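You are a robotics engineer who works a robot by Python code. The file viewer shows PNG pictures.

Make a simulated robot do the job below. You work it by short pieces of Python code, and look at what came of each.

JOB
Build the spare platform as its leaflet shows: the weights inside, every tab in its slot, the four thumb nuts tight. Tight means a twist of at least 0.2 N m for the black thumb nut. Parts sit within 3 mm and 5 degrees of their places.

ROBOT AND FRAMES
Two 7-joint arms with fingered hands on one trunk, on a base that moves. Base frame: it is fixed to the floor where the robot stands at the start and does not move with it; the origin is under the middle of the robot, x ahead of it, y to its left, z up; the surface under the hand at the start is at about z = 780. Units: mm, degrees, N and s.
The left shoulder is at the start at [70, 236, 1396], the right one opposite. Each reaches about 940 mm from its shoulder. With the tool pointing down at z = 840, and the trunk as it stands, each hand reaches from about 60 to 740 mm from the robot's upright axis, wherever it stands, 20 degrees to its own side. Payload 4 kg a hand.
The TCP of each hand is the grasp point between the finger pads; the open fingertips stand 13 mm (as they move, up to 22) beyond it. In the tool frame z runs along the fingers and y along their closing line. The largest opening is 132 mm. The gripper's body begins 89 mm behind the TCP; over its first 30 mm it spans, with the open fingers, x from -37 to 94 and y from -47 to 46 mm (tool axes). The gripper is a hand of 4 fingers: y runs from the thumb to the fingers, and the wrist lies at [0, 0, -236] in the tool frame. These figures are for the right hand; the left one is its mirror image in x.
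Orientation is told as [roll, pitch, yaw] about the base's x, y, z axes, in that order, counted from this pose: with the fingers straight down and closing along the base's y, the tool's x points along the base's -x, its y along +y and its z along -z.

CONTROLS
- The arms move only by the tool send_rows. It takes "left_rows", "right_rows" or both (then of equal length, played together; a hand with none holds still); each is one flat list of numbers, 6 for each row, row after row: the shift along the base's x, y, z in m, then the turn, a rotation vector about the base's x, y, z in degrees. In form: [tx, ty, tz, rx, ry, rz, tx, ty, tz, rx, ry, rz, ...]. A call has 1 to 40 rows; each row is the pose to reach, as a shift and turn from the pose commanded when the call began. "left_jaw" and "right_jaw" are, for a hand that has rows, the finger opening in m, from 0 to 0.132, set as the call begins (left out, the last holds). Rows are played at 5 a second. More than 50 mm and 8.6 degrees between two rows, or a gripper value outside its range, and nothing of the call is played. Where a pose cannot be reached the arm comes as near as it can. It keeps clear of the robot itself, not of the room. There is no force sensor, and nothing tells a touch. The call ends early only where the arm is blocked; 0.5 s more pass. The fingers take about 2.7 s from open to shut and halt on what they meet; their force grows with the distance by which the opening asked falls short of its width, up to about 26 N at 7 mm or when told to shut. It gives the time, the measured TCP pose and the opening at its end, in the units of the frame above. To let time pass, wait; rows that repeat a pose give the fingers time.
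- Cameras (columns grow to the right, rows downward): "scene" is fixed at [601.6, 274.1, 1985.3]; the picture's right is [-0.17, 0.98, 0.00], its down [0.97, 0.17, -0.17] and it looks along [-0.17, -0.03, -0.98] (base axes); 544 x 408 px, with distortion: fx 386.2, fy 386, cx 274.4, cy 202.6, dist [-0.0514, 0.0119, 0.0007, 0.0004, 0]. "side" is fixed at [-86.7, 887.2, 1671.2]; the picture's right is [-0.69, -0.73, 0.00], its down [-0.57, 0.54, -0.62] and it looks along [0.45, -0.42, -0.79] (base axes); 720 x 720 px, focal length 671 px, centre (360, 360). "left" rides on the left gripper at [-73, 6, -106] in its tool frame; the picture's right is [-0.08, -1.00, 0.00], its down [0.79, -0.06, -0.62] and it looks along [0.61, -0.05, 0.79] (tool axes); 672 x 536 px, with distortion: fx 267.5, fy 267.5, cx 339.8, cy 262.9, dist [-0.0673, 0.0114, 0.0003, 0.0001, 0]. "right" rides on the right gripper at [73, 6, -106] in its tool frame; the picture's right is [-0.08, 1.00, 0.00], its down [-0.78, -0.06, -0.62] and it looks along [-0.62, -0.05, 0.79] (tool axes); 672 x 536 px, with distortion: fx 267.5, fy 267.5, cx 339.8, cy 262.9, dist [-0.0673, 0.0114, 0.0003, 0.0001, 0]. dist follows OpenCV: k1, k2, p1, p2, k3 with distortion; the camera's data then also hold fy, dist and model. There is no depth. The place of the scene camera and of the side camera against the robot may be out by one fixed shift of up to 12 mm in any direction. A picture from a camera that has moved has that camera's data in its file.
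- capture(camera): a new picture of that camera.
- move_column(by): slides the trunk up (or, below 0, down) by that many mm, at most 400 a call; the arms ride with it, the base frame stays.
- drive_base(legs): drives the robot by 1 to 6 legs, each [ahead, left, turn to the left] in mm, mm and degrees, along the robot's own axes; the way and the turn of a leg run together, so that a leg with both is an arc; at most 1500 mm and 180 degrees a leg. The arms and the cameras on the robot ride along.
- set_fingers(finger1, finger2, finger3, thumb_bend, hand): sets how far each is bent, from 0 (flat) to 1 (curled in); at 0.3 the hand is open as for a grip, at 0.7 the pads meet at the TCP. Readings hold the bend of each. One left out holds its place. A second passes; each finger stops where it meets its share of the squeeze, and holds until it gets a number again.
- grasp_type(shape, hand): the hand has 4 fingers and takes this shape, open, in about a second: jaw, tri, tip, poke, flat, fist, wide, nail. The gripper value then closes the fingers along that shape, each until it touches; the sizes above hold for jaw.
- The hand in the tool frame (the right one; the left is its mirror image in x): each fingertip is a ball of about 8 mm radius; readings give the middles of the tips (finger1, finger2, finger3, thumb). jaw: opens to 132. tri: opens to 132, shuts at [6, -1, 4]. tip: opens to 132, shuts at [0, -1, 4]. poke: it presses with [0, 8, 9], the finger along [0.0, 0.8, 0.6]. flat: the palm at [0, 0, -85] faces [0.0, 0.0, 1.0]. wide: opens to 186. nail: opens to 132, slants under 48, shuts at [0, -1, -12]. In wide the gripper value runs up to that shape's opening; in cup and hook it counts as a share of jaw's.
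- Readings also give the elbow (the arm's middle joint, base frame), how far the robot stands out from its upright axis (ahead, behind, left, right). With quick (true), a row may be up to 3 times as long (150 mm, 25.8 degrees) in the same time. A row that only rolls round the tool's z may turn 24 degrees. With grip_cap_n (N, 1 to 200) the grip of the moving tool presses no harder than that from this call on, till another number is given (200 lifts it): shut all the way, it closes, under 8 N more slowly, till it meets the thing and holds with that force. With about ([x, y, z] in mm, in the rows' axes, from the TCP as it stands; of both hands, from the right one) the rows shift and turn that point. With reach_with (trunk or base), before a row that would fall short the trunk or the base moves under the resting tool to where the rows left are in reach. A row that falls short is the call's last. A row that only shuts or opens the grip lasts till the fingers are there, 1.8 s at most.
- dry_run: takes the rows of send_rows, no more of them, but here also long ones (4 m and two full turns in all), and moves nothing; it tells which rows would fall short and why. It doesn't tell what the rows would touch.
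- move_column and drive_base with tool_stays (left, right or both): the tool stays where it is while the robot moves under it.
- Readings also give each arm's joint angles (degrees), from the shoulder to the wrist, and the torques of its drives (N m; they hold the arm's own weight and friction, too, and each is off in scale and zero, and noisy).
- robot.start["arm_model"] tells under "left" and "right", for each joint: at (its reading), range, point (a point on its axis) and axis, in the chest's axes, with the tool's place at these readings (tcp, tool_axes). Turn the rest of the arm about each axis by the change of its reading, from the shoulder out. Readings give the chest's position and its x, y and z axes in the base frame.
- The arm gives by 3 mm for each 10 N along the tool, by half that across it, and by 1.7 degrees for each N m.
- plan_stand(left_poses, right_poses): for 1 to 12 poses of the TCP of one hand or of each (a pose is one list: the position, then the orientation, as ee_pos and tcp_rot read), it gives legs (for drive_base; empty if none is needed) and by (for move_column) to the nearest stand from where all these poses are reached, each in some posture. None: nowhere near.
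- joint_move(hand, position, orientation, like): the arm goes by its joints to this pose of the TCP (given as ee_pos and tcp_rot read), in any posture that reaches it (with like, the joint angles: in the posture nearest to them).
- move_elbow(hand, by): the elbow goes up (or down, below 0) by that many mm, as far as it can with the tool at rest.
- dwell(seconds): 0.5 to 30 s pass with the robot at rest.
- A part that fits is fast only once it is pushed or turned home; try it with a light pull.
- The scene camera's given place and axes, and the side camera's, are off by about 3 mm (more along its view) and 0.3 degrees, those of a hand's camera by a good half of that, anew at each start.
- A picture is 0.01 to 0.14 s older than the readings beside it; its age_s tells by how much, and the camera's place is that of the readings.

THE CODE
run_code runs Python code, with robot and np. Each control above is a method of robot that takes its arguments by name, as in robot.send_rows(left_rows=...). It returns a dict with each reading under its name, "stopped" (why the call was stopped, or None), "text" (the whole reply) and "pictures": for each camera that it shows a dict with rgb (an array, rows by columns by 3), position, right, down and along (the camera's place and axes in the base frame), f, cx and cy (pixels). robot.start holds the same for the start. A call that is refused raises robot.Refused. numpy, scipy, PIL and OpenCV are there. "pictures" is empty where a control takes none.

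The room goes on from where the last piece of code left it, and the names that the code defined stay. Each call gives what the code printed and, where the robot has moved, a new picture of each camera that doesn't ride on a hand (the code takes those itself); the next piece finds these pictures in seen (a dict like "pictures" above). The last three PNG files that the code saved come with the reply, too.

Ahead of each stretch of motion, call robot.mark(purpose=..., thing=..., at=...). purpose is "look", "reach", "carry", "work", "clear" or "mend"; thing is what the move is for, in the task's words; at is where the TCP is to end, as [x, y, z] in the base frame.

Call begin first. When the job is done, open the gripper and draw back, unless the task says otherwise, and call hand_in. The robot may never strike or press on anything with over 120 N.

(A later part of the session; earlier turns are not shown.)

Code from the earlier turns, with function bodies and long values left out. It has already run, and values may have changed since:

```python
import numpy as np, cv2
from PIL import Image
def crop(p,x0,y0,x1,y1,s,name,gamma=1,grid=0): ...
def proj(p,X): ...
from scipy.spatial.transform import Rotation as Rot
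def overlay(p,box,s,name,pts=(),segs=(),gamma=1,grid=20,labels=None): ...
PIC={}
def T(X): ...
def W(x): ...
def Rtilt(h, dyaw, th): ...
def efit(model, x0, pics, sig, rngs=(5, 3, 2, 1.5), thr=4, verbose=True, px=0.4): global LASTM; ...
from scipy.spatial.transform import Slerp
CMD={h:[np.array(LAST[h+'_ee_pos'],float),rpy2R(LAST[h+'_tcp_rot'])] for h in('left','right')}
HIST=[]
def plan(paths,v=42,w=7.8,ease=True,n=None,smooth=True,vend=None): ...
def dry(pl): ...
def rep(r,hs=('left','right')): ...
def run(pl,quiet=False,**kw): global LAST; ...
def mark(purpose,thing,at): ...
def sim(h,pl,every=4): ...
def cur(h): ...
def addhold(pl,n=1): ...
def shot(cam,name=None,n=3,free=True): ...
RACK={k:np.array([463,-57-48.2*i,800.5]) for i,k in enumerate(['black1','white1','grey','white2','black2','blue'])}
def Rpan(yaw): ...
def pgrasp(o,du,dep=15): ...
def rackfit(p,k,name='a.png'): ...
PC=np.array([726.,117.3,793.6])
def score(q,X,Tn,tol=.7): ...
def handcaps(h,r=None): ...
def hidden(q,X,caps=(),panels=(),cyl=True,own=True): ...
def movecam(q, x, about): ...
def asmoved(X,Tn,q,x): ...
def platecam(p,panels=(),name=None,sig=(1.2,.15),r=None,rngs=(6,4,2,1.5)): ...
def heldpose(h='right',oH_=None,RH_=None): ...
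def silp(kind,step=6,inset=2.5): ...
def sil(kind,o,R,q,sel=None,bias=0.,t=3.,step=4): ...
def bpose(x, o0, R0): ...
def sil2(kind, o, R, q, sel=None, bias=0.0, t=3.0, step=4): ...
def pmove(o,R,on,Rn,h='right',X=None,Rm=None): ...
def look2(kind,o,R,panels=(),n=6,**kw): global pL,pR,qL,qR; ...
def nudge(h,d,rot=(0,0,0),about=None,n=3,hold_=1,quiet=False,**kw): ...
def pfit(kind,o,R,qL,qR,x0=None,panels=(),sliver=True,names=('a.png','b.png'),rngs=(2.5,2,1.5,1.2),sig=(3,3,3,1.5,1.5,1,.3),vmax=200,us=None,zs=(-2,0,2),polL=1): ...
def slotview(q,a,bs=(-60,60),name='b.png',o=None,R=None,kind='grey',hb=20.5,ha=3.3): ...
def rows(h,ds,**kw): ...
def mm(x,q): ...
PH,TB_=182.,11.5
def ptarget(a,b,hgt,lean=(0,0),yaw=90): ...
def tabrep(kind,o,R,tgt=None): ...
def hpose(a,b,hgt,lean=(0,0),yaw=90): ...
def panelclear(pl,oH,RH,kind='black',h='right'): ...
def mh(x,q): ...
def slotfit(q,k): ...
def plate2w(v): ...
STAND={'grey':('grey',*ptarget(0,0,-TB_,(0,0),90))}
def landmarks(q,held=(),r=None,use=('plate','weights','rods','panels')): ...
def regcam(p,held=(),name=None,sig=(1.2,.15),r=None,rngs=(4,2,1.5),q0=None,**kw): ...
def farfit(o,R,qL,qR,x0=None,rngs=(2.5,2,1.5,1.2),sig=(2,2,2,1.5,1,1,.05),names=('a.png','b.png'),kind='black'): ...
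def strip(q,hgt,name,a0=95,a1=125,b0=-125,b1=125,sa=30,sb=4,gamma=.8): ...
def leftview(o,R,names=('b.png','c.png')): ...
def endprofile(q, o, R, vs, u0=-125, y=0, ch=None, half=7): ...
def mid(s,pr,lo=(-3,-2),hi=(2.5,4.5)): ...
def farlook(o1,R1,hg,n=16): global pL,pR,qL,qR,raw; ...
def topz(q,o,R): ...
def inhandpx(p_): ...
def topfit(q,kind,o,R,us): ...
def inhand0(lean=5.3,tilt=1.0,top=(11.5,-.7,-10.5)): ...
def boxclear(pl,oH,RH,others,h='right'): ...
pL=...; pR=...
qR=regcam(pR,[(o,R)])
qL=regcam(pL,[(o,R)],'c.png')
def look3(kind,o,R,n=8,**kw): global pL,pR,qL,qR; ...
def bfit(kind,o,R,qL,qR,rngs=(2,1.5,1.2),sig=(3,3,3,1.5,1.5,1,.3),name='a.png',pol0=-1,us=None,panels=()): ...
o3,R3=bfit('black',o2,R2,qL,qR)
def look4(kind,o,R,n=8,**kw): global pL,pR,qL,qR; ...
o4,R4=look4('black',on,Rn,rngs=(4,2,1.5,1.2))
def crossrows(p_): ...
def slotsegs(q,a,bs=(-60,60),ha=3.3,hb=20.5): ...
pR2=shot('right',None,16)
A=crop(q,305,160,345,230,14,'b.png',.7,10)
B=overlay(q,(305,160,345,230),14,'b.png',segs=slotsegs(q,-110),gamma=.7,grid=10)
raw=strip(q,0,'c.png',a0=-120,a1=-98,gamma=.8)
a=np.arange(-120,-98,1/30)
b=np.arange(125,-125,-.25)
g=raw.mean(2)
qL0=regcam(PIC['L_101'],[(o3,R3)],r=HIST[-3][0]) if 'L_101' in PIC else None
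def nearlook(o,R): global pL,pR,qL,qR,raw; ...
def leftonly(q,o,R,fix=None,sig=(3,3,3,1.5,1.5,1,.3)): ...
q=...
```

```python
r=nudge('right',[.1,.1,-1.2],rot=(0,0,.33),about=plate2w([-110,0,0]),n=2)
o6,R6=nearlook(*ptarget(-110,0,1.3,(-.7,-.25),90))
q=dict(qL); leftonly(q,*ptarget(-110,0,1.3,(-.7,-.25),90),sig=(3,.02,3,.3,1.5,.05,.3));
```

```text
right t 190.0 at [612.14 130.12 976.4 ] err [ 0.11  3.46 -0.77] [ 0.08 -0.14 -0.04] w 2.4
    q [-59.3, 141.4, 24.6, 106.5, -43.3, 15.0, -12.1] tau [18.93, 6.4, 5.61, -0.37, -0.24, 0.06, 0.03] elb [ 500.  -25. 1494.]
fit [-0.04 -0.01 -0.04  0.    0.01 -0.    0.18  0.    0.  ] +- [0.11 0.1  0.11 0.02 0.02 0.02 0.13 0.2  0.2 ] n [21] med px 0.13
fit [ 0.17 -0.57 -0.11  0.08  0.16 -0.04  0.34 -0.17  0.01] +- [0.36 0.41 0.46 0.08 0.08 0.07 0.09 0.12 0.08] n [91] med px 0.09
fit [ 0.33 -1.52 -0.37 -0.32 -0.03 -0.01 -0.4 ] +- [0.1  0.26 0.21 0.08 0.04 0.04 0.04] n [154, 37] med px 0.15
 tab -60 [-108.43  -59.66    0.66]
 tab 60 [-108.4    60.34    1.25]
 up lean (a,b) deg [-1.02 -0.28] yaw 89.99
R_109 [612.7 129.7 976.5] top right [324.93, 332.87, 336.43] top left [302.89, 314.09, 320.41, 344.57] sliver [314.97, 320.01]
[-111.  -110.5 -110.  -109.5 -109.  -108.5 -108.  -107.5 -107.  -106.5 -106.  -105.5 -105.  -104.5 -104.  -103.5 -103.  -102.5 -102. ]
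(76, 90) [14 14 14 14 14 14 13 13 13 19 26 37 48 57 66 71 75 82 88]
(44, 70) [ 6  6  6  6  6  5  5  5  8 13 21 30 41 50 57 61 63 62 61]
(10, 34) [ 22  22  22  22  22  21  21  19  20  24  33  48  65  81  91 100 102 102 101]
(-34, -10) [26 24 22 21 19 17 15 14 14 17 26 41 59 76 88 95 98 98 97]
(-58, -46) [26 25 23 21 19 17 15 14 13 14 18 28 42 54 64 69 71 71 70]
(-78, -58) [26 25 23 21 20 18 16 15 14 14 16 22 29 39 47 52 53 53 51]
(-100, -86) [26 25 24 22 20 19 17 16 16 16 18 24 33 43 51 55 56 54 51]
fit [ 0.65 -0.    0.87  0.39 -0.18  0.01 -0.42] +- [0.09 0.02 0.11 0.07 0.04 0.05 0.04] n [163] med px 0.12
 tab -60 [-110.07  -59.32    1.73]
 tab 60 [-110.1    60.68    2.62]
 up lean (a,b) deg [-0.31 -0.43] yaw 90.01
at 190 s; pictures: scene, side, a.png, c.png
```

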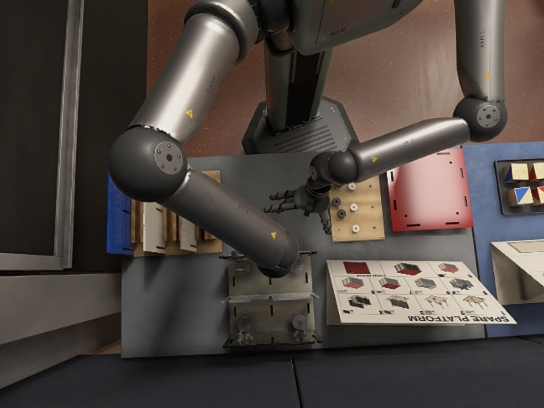

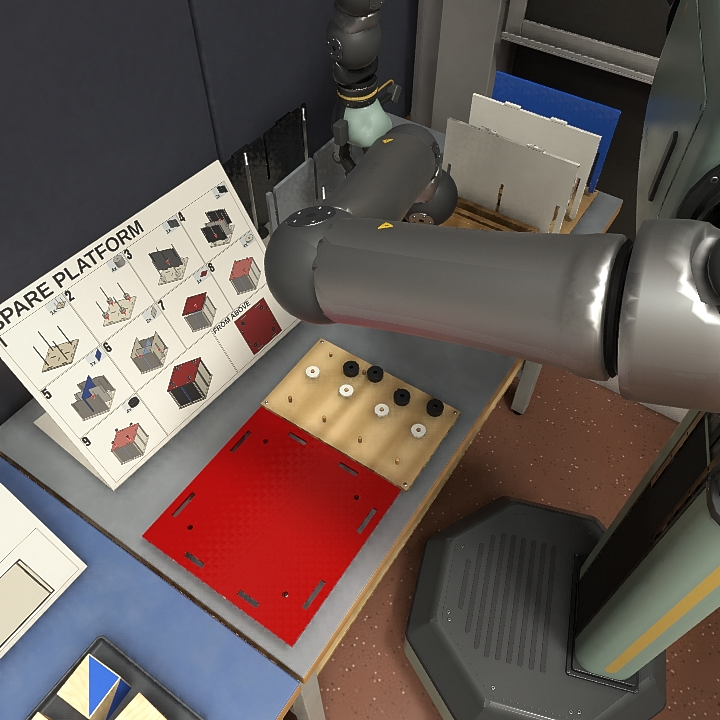

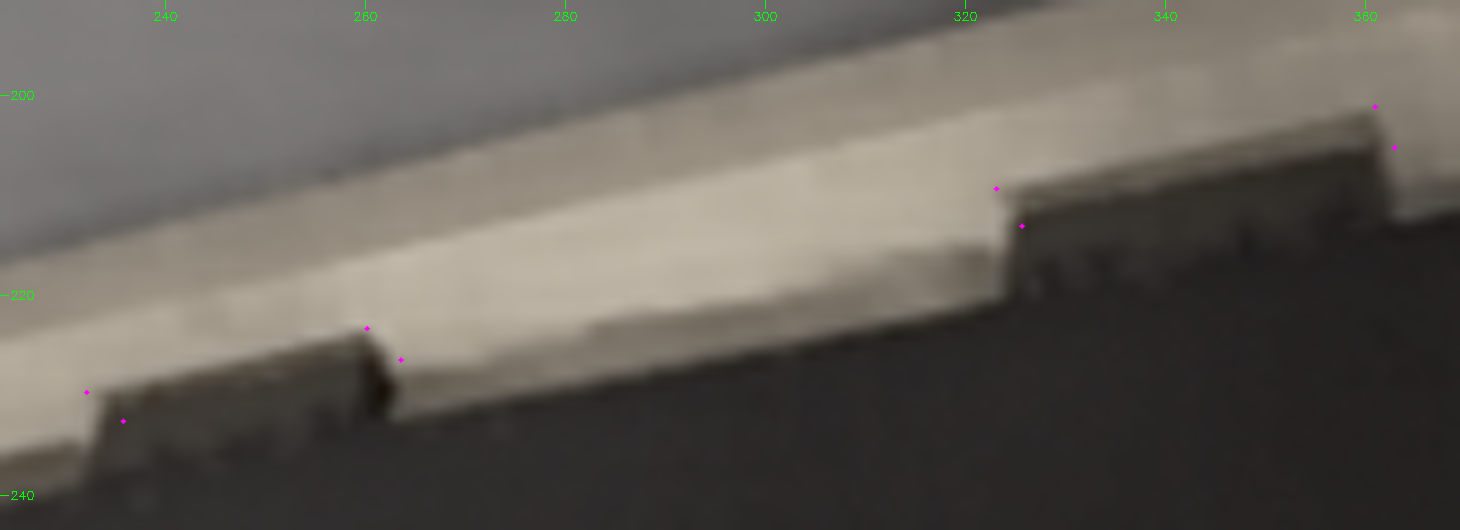

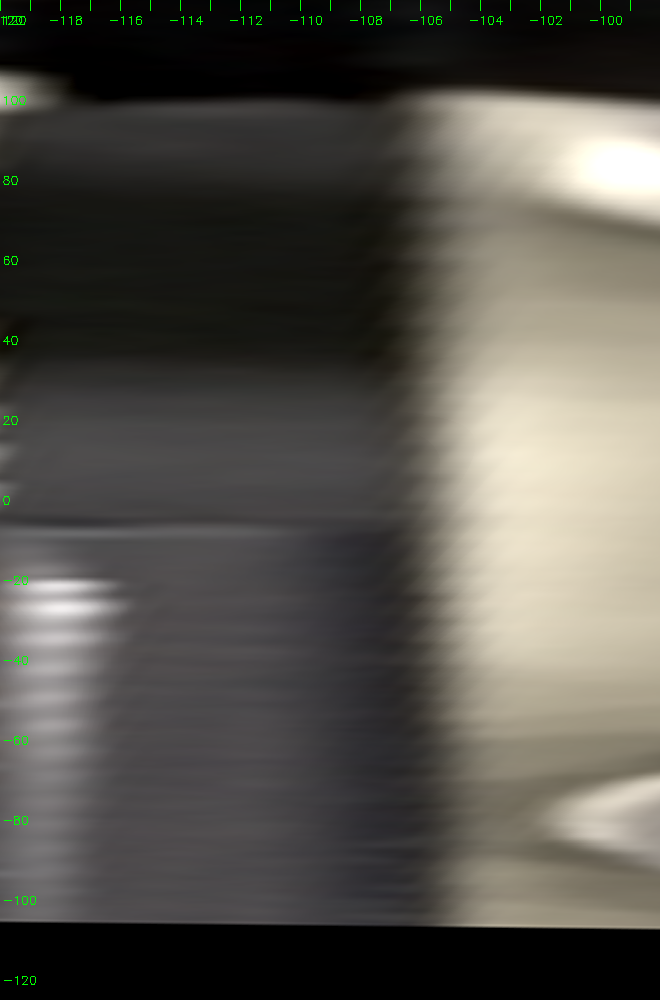

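```python
mark('work','black panel',cur('right')+[0,0,-14])
r=rows('right',[[0,-.35,-.3],[0,-.4,-.9],[0,-.4,-1.7],[0,-.4,-2.6],[0,-.4,-3.6],[0,-.4,-4.4],[0,-.4,-4.4]])
o7,R7=nearlook(*ptarget(-109.5,0,-1,(-.7,-.3),90))
```

```text
right t 191.5 at [611.95 129.75 973.1 ] err [-0.07  3.49  0.33] [ 0.08 -0.14 -0.04] w 2.4
    q [-60.0, 141.4, 24.5, 106.3, -42.9, 14.6, -12.2] tau [18.62, 6.47, 5.14, -1.03, -0.13, 0.07, -0.02] elb [ 499.  -27. 1490.]
fit [-0.03 -0.01 -0.03  0.    0.01 -0.    0.21  0.    0.  ] +- [0.1  0.1  0.1  0.02 0.02 0.02 0.13 0.2  0.2 ] n [20] med px 0.14
fit [ 0.08 -0.75 -0.87  0.09  0.21 -0.02  0.34 -0.15 -0.  ] +- [0.38 0.46 0.51 0.09 0.08 0.08 0.09 0.13 0.08] n [83] med px 0.12
fit [-0.08 -0.96 -2.68 -0.44 -0.05 -0.03 -0.4 ] +- [0.11 0.29 0.24 0.09 0.04 0.04 0.04] n [150, 36] med px 0.12
 tab -60 [-108.44  -60.06   -4.04]
 tab 60 [-108.39   59.94   -3.3 ]
 up lean (a,b) deg [-1.14 -0.35] yaw 89.98
R_111 [612.4 129.3 972.8] top right [324.86, 332.91, 336.33] top left [302.95, 314.08, 320.4, 344.77] sliver [314.96, 320.04]
[-111.  -110.5 -110.  -109.5 -109.  -108.5 -108.  -107.5 -107.  -106.5 -106.  -105.5 -105.  -104.5 -104.  -103.5 -103.  -102.5 -102. ]
(76, 90) [15 15 15 15 15 15 14 15 19 26 34 42 49 54 58 59 62 66 74]
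(44, 70) [ 5  5  6  5  5  5  5  8 14 23 34 44 52 60 64 67 66 65 63]
(10, 34) [21 21 21 21 20 19 19 19 23 32 44 58 71 79 85 87 87 86 85]
(-34, -10) [24 22 20 18 17 15 14 14 16 25 38 54 67 78 82 84 84 83 83]
(-58, -46) [24 22 21 19 17 15 14 13 14 21 31 45 57 67 71 72 72 70 69]
(-78, -58) [24 23 21 19 17 15 14 14 14 17 23 32 41 48 52 54 54 53 51]
(-100, -86) [25 23 22 20 19 17 16 15 15 18 26 36 47 54 56 56 55 52 50]
at 192 s; pictures: scene, side, a.png, c.png
```

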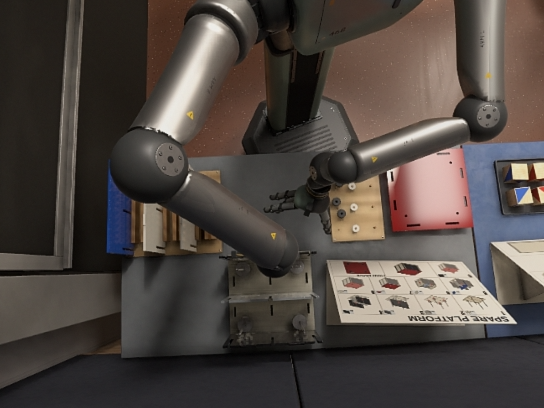

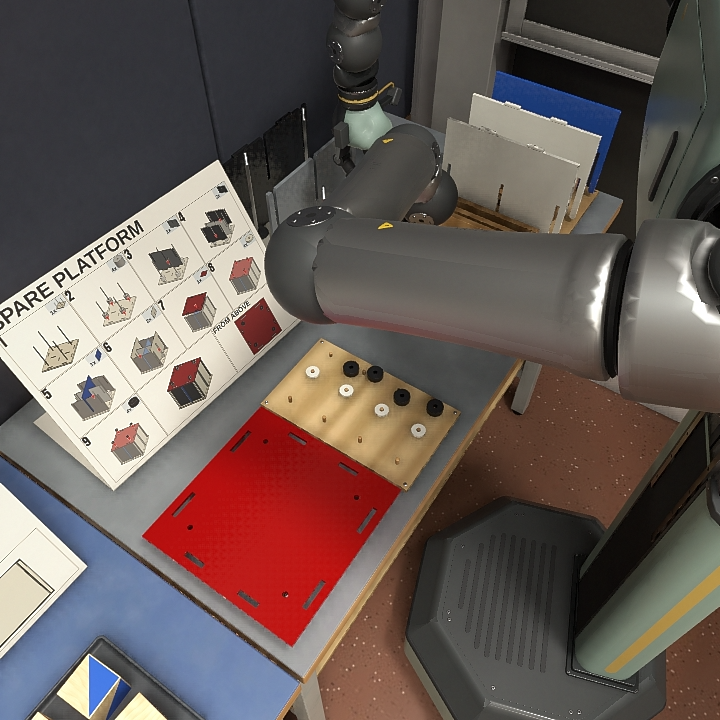

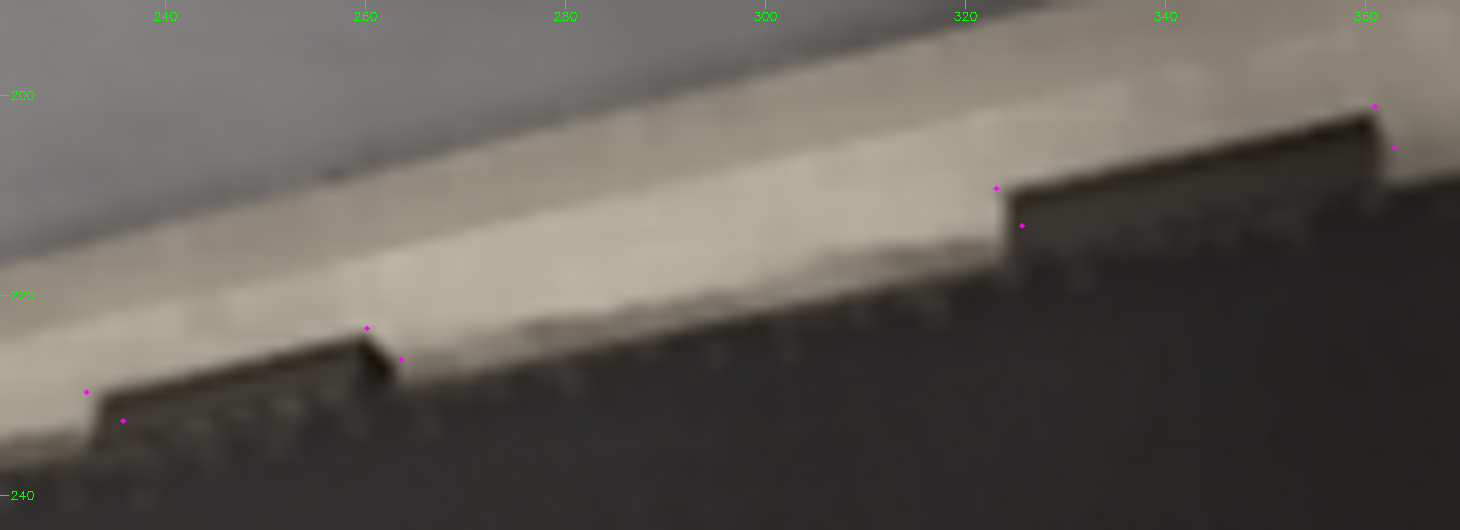

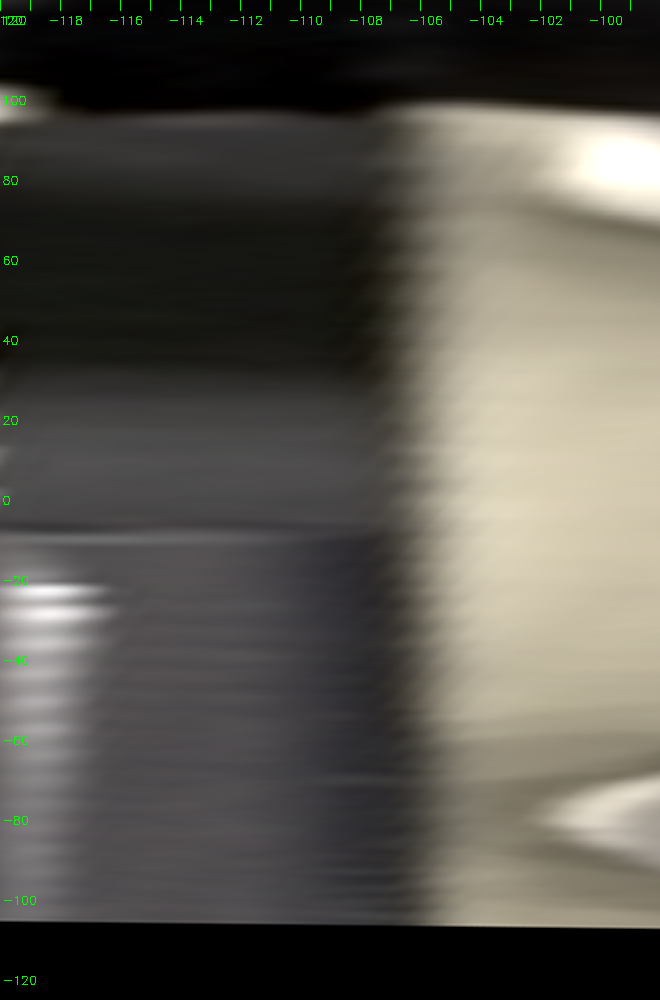

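```python
r=rows('right',[[.4,.1,-2],[1.1,.4,-5],[1.7,.7,-8.5],[2.1,.9,-10.8],[2.1,.9,-10.8]])
o8,R8=nearlook(*ptarget(-109,0,-12.5,(-.5,0),90))
print(topfit(qR,'black',*ptarget(-110,0,-11.5,(0,0),90),np.r_[np.linspace(-68,-22,12),np.linspace(30,100,12)]))
```

```text
right t 192.6 at [612.52 129.52 964.6 ] err [-1.61  2.36  2.63] [ 0.18 -0.24 -0.14] w 2.4
    q [-61.5, 141.9, 24.6, 105.1, -42.1, 14.2, -12.3] tau [17.4, 5.6, 5.09, -0.26, 0.37, 0.0, 0.02] elb [ 504.  -20. 1485.]
fit [-0.01 -0.   -0.01  0.    0.    0.    0.23  0.    0.  ] +- [0.1  0.09 0.1  0.02 0.02 0.02 0.13 0.2  0.2 ] n [21] med px 0.13
fit [ 0.4  -0.02 -1.55  0.05  0.09  0.03  0.32 -0.22 -0.03] +- [0.38 0.43 0.55 0.09 0.09 0.08 0.09 0.14 0.08] n [74] med px 0.11
fit [-0.62 -1.74 -0.66 -0.36  0.1  -0.01 -0.4 ] +- [0.12 0.47 0.64 0.15 0.05 0.04 0.04] n [121, 36] med px 0.11
 tab -60 [-107.19  -60.64  -13.04]
 tab 60 [-107.17   59.36  -13.25]
 up lean (a,b) deg [-0.86  0.1 ] yaw 89.99
R_113 [613.8 129.6 964.6] top right [323.98, 332.24, 335.93] top left [301.17, 312.82, 319.55, 343.98] sliver [313.45, 318.86]
[-111.  -110.5 -110.  -109.5 -109.  -108.5 -108.  -107.5 -107.  -106.5 -106.  -105.5 -105.  -104.5 -104.  -103.5 -103.  -102.5 -102. ]
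(76, 90) [17 17 16 16 16 16 16 16 16 16 16 16 16 17 20 26 36 49 66]
(44, 70) [ 6  6  6  6  6  6  6  6  6  6  5  5  6  7 13 20 30 39 46]
(10, 34) [20 20 20 19 19 19 19 19 20 20 19 19 18 18 21 29 40 52 64]
(-34, -10) [27 27 27 27 27 27 26 24 22 20 18 17 15 14 15 19 27 41 55]
(-58, -46) [26 26 26 26 26 25 25 23 22 20 19 17 15 14 15 16 22 34 47]
(-78, -58) [26 26 26 27 27 26 25 24 23 21 20 18 17 17 17 17 21 28 36]
(-100, -86) [27 27 27 27 27 27 26 25 23 22 20 18 17 17 17 17 20 26 34]
fit [ 0.08 -0.03] +- [0.06 0.06] n [38] med px 0.53
[ 0.08 -0.03]
at 193 s; pictures: scene, side, a.png, c.png
```

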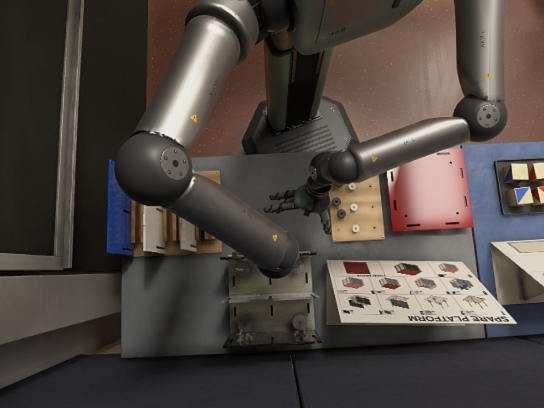

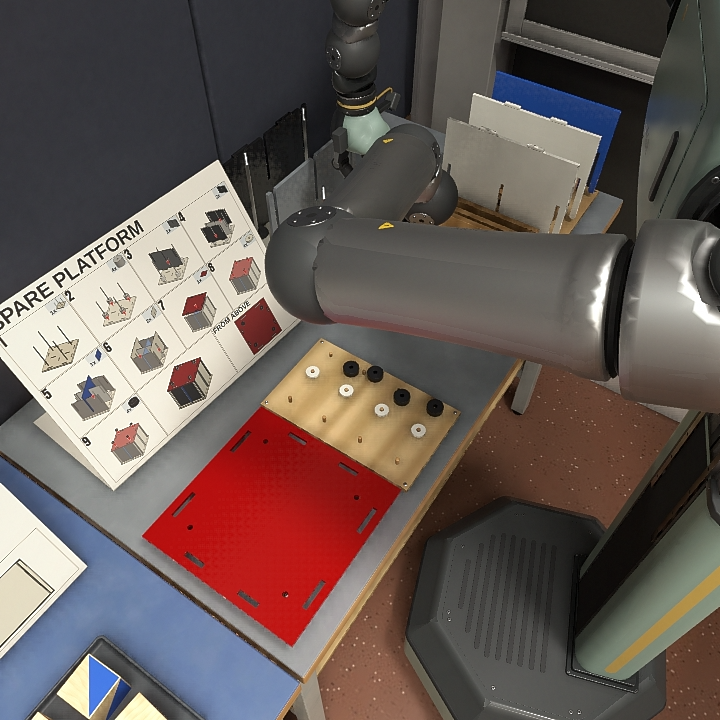

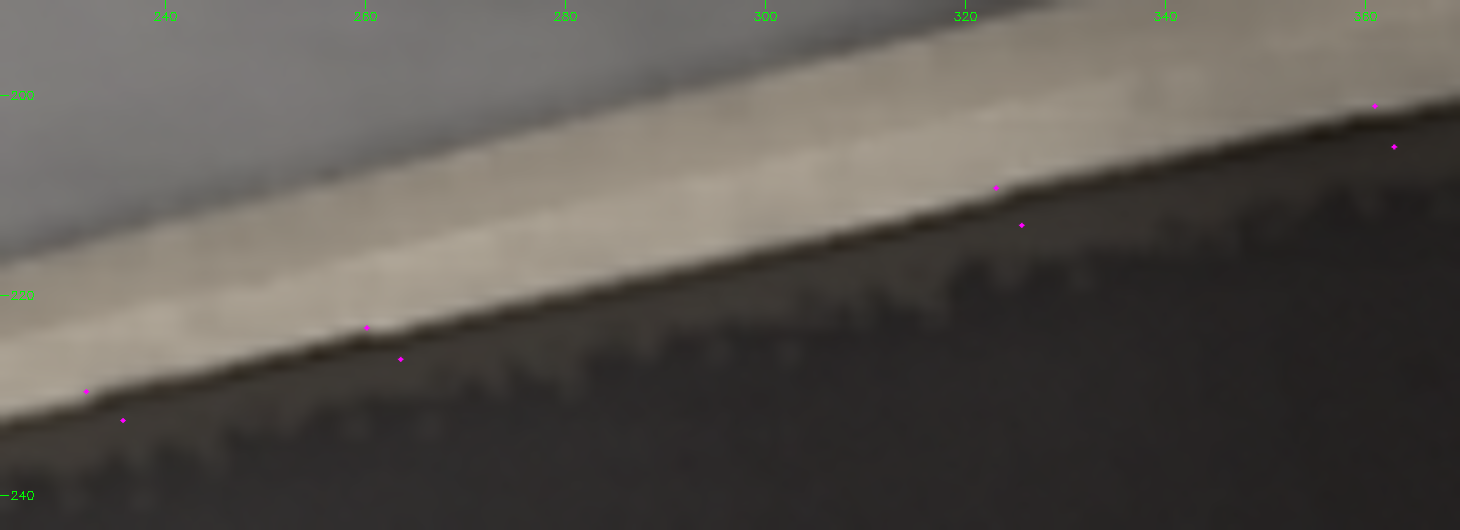

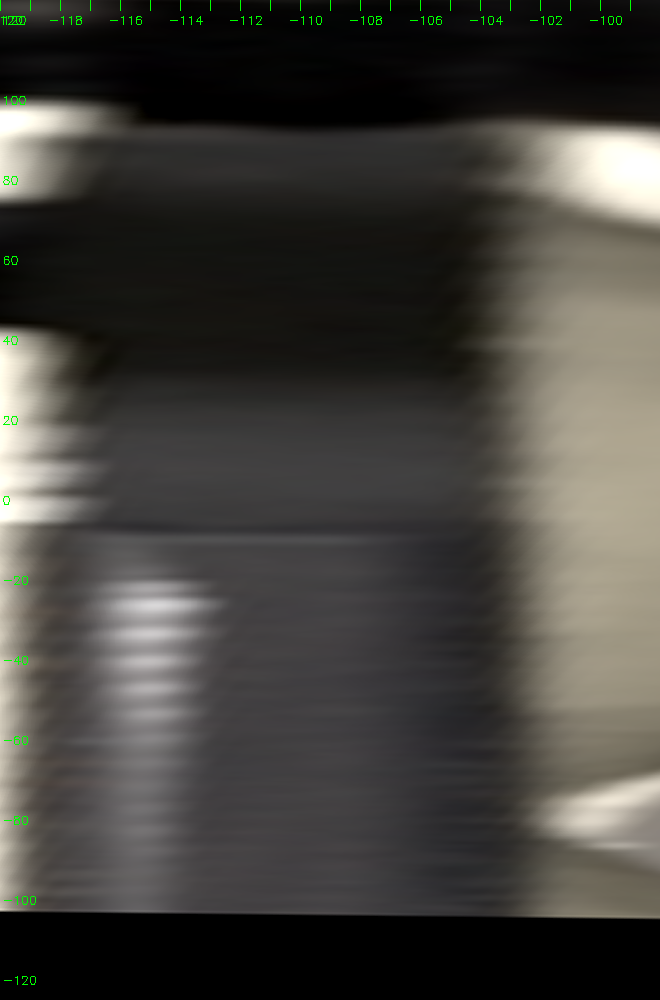

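```python
STAND['near']=('black',*ptarget(-110,0,-TB_,(0,0),90))
oH,RH=inhand0(5.0,1.0,(11.5,-1.2,-12))
c0=cur('right'); g=pgrasp(RACK['blue']+[0,1.4,0],13,17)
def cycle(g,bt,dz,start,first):
    xt,Rt_=hpose(0,bt,-13,(0,0),0); xu,Ru=hpose(0,bt,220,(0,0),0)
    go=first+[(g+[8,3,46],Rpan(0)),(g+[0,0,38],Rpan(0)),(g,Rpan(0))]
    bb=max(g[1],-262)
    back=[(g+[0,0,56],None),((560,bb,1045),None),((690,bb,1065),None),((742,max(bb+60,-130),1110),None),((742,-60,1190),None),(xu+[0,-20,2],Ru),(xu+[0,0,-30],Ru),(xt,Rt_)]
    return [(np.array(x,float)-[0,0,dz],R) for x,R in go],[(np.array(x,float)-[0,0,dz],R) for x,R in back]
def drywps(h,wps,per=2):
    # waypoints as long rows
    X=[CMD[h][0]];Rs=[CMD[h][1]]
    for x,R in wps: X.append(W(x)); Rs.append(Rs[-1] if R is None else R)
    t=np.linspace(0,len(X)-1,min(40,per*(len(X)-1))+1)[1:]; X=np.array(X)
    pl={h:(np.stack([np.interp(t,np.arange(len(X)),X[:,i]) for i in range(3)],1),Slerp(np.arange(len(X)),Rot.from_matrix(np.array(Rs)))(t).as_matrix())}
    s=dry(pl).split('\n')[0]; import re; m_=re.search(r'row (\d+)',s)
    return s[:200]+(f'  first at {np.round(T(pl[h][0][int(m_.group(1))-1]))}' if m_ and not s.startswith('every') else '')
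for dz in(0,81):
    for nm,first in{'direct':[(c0+[0,0,85 if dz else 46],None),((605,-30,1060),Rpan(50)),((545,-235,1042),Rpan(10))],
                    'high':[(c0+[0,0,85 if dz else 46],None),((630,20,1130),Rpan(60)),((640,-150,1140),Rpan(25)),((560,-260,1070),Rpan(5))],
                    'wide':[(c0+[0,0,85 if dz else 46],None),((660,-30,1060),Rpan(50)),((660,-200,1050),Rpan(20)),((560,-270,1040),Rpan(5))]}.items():
        go,back=cycle(g,0,dz,c0,first); print(dz,nm,'|',drywps('right',go),'|',drywps('right',go+back))
```

```text
0 direct | every row is in reach | right hand would fall short: row 28 (row 28: joint 1, 2 at its end (1 is at the shoulder); short by 4.0 mm and 0.0 degrees; another posture of the arm reaches the last pose; with reach_with the robot   first at [737. 120. 962.]
0 high | every row is in reach | right hand would fall short: row 30 (row 30: joint 1, 2 at its end (1 is at the shoulder); short by 6.0 mm and 0.0 degrees; another posture of the arm reaches the last pose; with reach_with the robot   first at [737. 120. 962.]
0 wide | every row is in reach | right hand would fall short: row 30 (row 30: joint 1, 2 at its end (1 is at the shoulder); short by 6.0 mm and 0.0 degrees; another posture of the arm reaches the last pose; with reach_with the robot   first at [737. 120. 962.]
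81 direct | every row is in reach | right hand would fall short: row 28 (row 28: joint 1, 2 at its end (1 is at the shoulder); short by 86.0 mm and 0.0 degrees; another posture of the arm reaches the last pose; with reach_with the robot  first at [737. 120. 881.]
81 high | every row is in reach | every row is in reach
81 wide | every row is in reach | every row is in reach
at 193 s; pictures: scene, side
```

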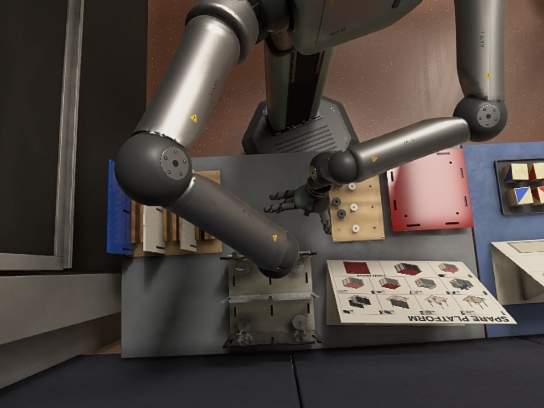

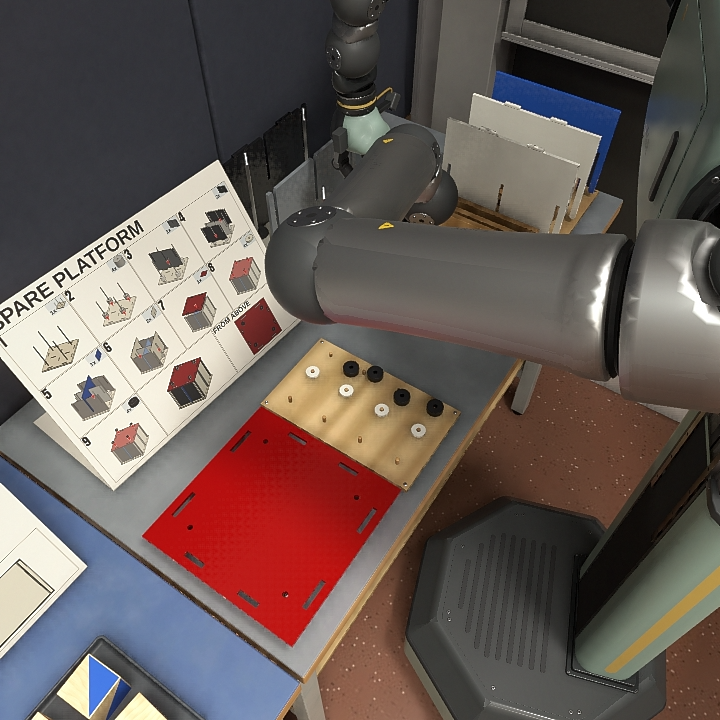

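```python
mark('clear','black panel',c0+[0,0,83])
r=rows('right',[[0,0,1.5],[0,0,2.5],[0,0,3]],right_jaw=0.016)
z0=r['chest position'][2]
r=robot.move_column(by=81); LAST=r
for h in CMD: CMD[h][0]=CMD[h][0]+[0,0,81]
rep(r); print(z0,r['chest position'],r['trunk travel left (down, up)'])
first=[((660,-30,1062),Rpan(50)),((660,-200,1050),Rpan(20)),((560,-272,1040),Rpan(5))]
go,back=cycle(g,0,0,c0,first); print(drywps('right',go+back),drywps('right',go+back,3))
pl=plan({'right':go[:-1],'left':[((529,211,985),Rtilt('left',-25,35))]},v=36); print(len(pl['right'][0]),dry(pl)[:150]); sim('right',pl,2)
```

```text
right t 193.7 at [612.63 130.   965.2 ] err [-1.5   2.85  0.23] [ 0.18 -0.24 -0.14] w 15.6
    q [-61.3, 141.8, 24.6, 105.4, -42.2, 14.2, -12.3] tau [18.41, 5.49, 4.99, 0.23, -0.25, 0.13, -0.05] elb [ 503.  -23. 1484.]
left t 195.3 at [518.81 216.74 982.4 ] err [-0.84  1.73 -1.8 ] [-0.04  0.13 -0.14] w 132.1
    q [71.9, -9.4, -105.3, 86.4, -57.5, -35.7, 43.4] tau [16.14, -3.16, 8.77, 2.76, 0.53, -0.17, 0.01] elb [ 371.  555. 1342.]
right t 195.3 at [ 613.77  129.64 1044.8 ] err [-0.35  2.48 -1.17] [ 0.08 -0.04 -0.04] w 16.8
    q [-61.2, 141.7, 24.8, 105.3, -42.6, 14.5, -12.4] tau [18.32, 5.36, 5.16, -0.08, -0.29, 0.24, -0.04] elb [ 505.  -22. 1564.]
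1375.4 [-9.9, 292.2, 1453.2] [-933.0, 7.0]
every row is in reach every row is in reach
19 every row is in reach
left fingertips at the last pose, as now bent (base frame): [[420.0, 230.0, 982.0], [454.0, 252.0, 981.0], [456.0, 222.0, 1009.0
0 [ 619.  118. 1048.] [-62. 141.  24. 103. -43.  16. -12.] 0.0 elb [ 501.  -28. 1561.]
2 [ 638.   73. 1056.] [-59. 135.  22.  99. -44.  18.  -8.] 0.0 elb [ 487.  -62. 1558.]
4 [ 654.   13. 1061.] [-57. 128.  20.  95. -46.  20.  -4.] 0.0 elb [ 468. -100. 1551.]
6 [ 662.  -53. 1061.] [-55. 122.  17.  89. -48.  22.  -0.] 0.0 elb [ 447. -133. 1540.]
8 [ 666. -120. 1057.] [-54. 117.  14.  82. -49.  25.   1.] 0.0 elb [ 431. -155. 1526.]
10 [ 662. -187. 1051.] [-54. 113.  12.  74. -50.  28.   3.] 0.0 elb [ 417. -172. 1511.]
12 [ 625. -240. 1046.] [-45. 104.   7.  73. -55.  25.   2.] 0.0 elb [ 378. -204. 1495.]
14 [ 566. -270. 1041.] [ -1. 101. -37.  80. -54.  20.   5.] 0.0 elb [ 324. -232. 1499.]
16 [ 503. -287. 1025.] [  7. 108. -60.  90. -36.  22.  15.] 0.0 elb [ 303. -233. 1537.]
18 [ 476. -295. 1008.] [  8. 109. -67.  91. -30.  21.  17.] 0.0 elb [ 298. -234. 1537.]
at 195 s; pictures: scene, side
```

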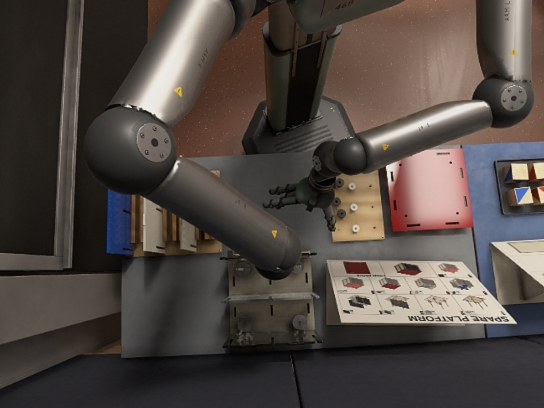

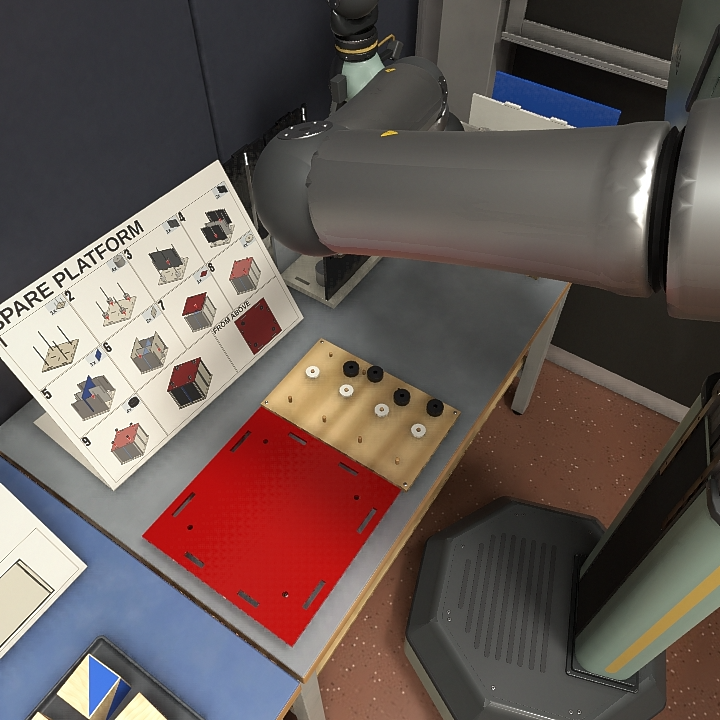

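```python
mark('reach','blue panel',g)
r=run(addhold(pl,1))
p=shot('right',None,6); x=rackfit(p,'blue'); pL=shot('left',None,6); crop(pL,0,0,672,536,2,'b.png',.6)
go,back=cycle(g,0,0,c0,[]); print(drywps('right',go[-1:]+back,4))
```

```text
right t 199.8 at [ 474.32 -294.61 1007.9 ] err [-1.68  0.81 -0.19] [0.2 0.  0.2] w 16.8
    q [-57.6, 63.6, 54.4, 82.5, -82.9, -8.8, -11.5] tau [1.45, 13.6, 7.58, 3.68, -0.02, 0.11, 0.08] elb [ 203. -249. 1368.]
left t 199.8 at [527.75 212.76 984.5 ] err [-1.25  1.76 -0.5 ] [-0.21  0.32  0.07] w 132.1
    q [71.7, -5.9, -110.0, 91.8, -44.0, -44.4, 38.6] tau [15.5, -3.58, 8.64, 2.72, 0.74, -0.42, 0.0] elb [ 365.  579. 1334.]
rack fit [2.15 0.08 2.89] 400.0
right hand would fall short: row 35, 36 (row 35: joint 1, 2 at its end (1 is at the shoulder); short by 35.0 mm and 0.0 degrees; another posture of the arm reaches the last pose; with reach_with the r  first at [ 737.  120. 1013.]
at 200 s; pictures: scene, side, a.png, b.png
```

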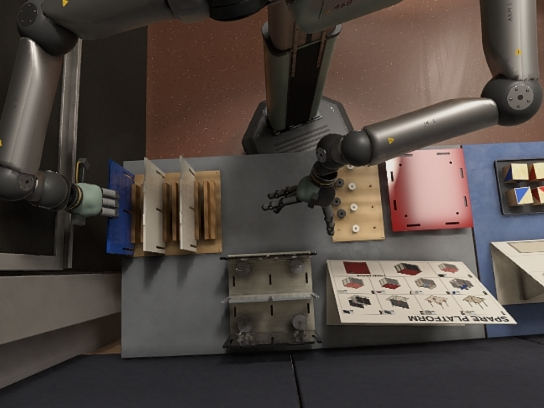

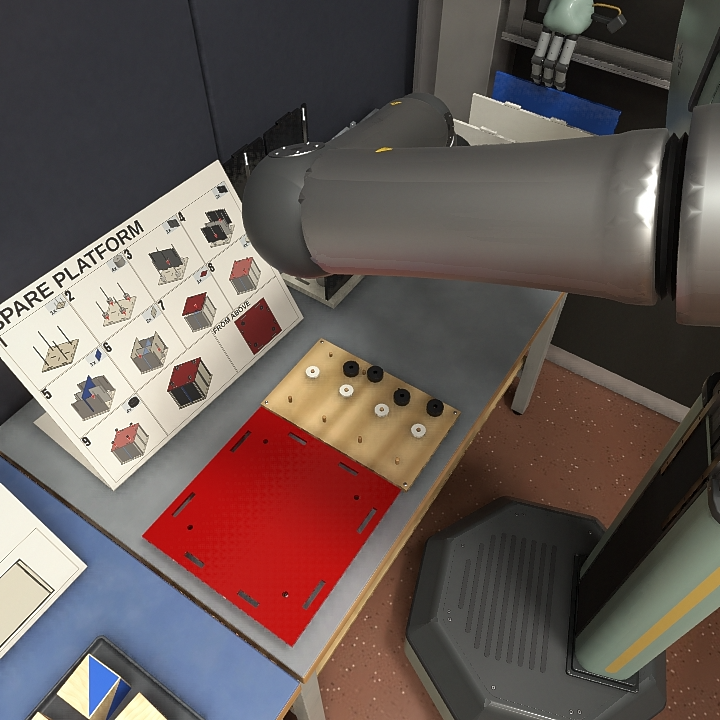

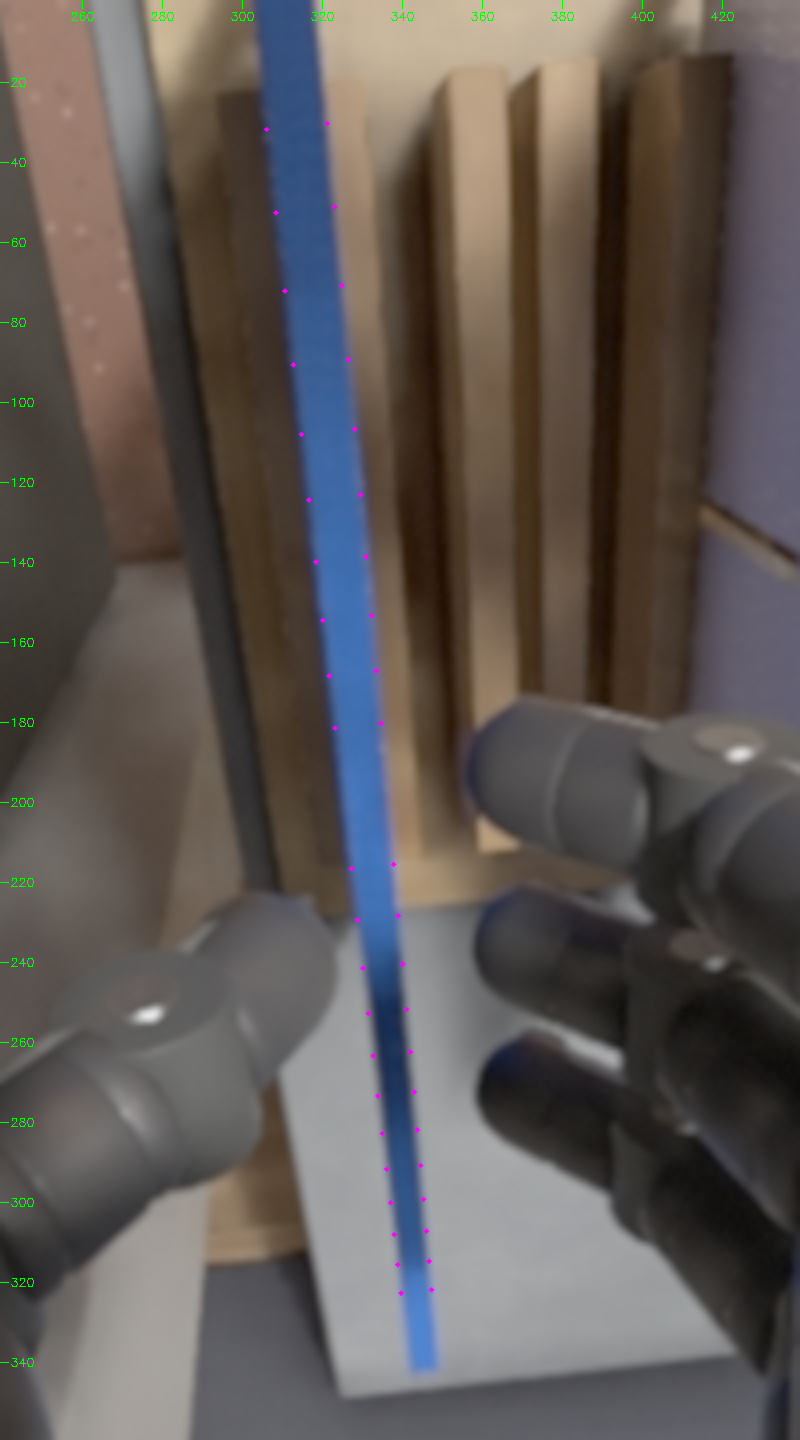

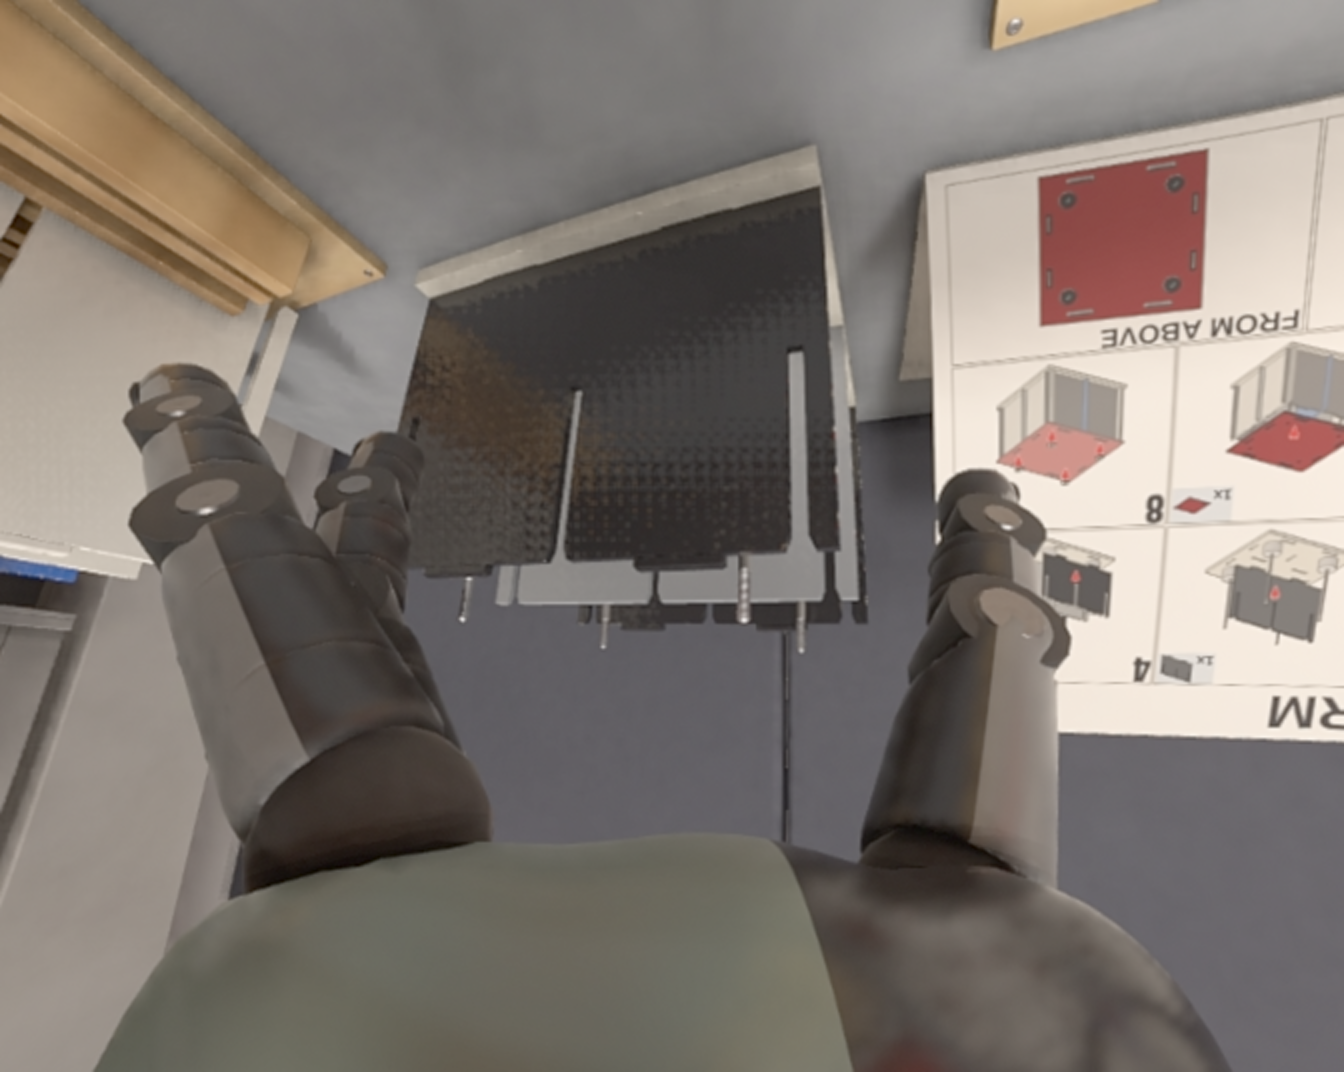

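```python
g=pgrasp(RACK['blue']+[0,1.9,0],1,17)
oH,RH=inhand0(5.0,0,(0.5,-1.2,-12.5))
xt,Rt_=hpose(0,0,-13,(0,0),0); xu,Ru=hpose(0,0,220,(0,0),0); print(xt,xu)
back=[(g+[0,0,56],None),((545,-265,1045),None),((680,-258,1065),None),((732,-190,1105),None),((730,-65,1190),None),(xu+[0,-25,4],Ru),(xu+[0,0,-30],Ru),(xt+[0,0,130],Rt_)]
s=drywps('right',[(g,Rpan(0))]+back,4); print(s)
if s.startswith('every'):
    mark('reach','blue panel',g)
    r=run(addhold(plan({'right':[(g,Rpan(0))]},n=4),1))
    r=rows('right',[[0,-.4,0],[0,-.8,0],[0,-.8,0],[0,-.8,0]],right_jaw=0)
    print(r['right_fingertips'])
    p=shot('right',None,4); crop(p,0,0,672,536,2,'a.png',.6)
```

```text
[726.5  119.58 961.75] [ 726.5   119.58 1194.75]
every row is in reach
right t 201.3 at [ 463.18 -292.18  970.2 ] err [-0.82  2.74  0.11] [0.2 0.  0.1] w 16.8
    q [-55.9, 62.2, 47.7, 81.4, -77.3, -9.3, -13.4] tau [1.05, 14.52, 6.97, 2.98, 0.06, 0.11, -0.06] elb [ 197. -246. 1357.]
right t 202.8 at [ 462.96 -293.15  969.7 ] err [-1.04  2.57 -0.39] [0.2 0.  0.2] w 2.1
    q [-55.9, 62.2, 47.6, 81.2, -77.2, -9.2, -13.5] tau [0.85, 13.23, 7.72, 3.49, -0.11, 0.13, -0.04] elb [ 197. -246. 1357.]
[[22.6, 7.5, 5.3], [-0.1, 7.0, 4.3], [-22.9, 6.7, 5.7], [-0.2, -9.9, 2.7]]
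at 203 s; pictures: scene, side, a.png
```

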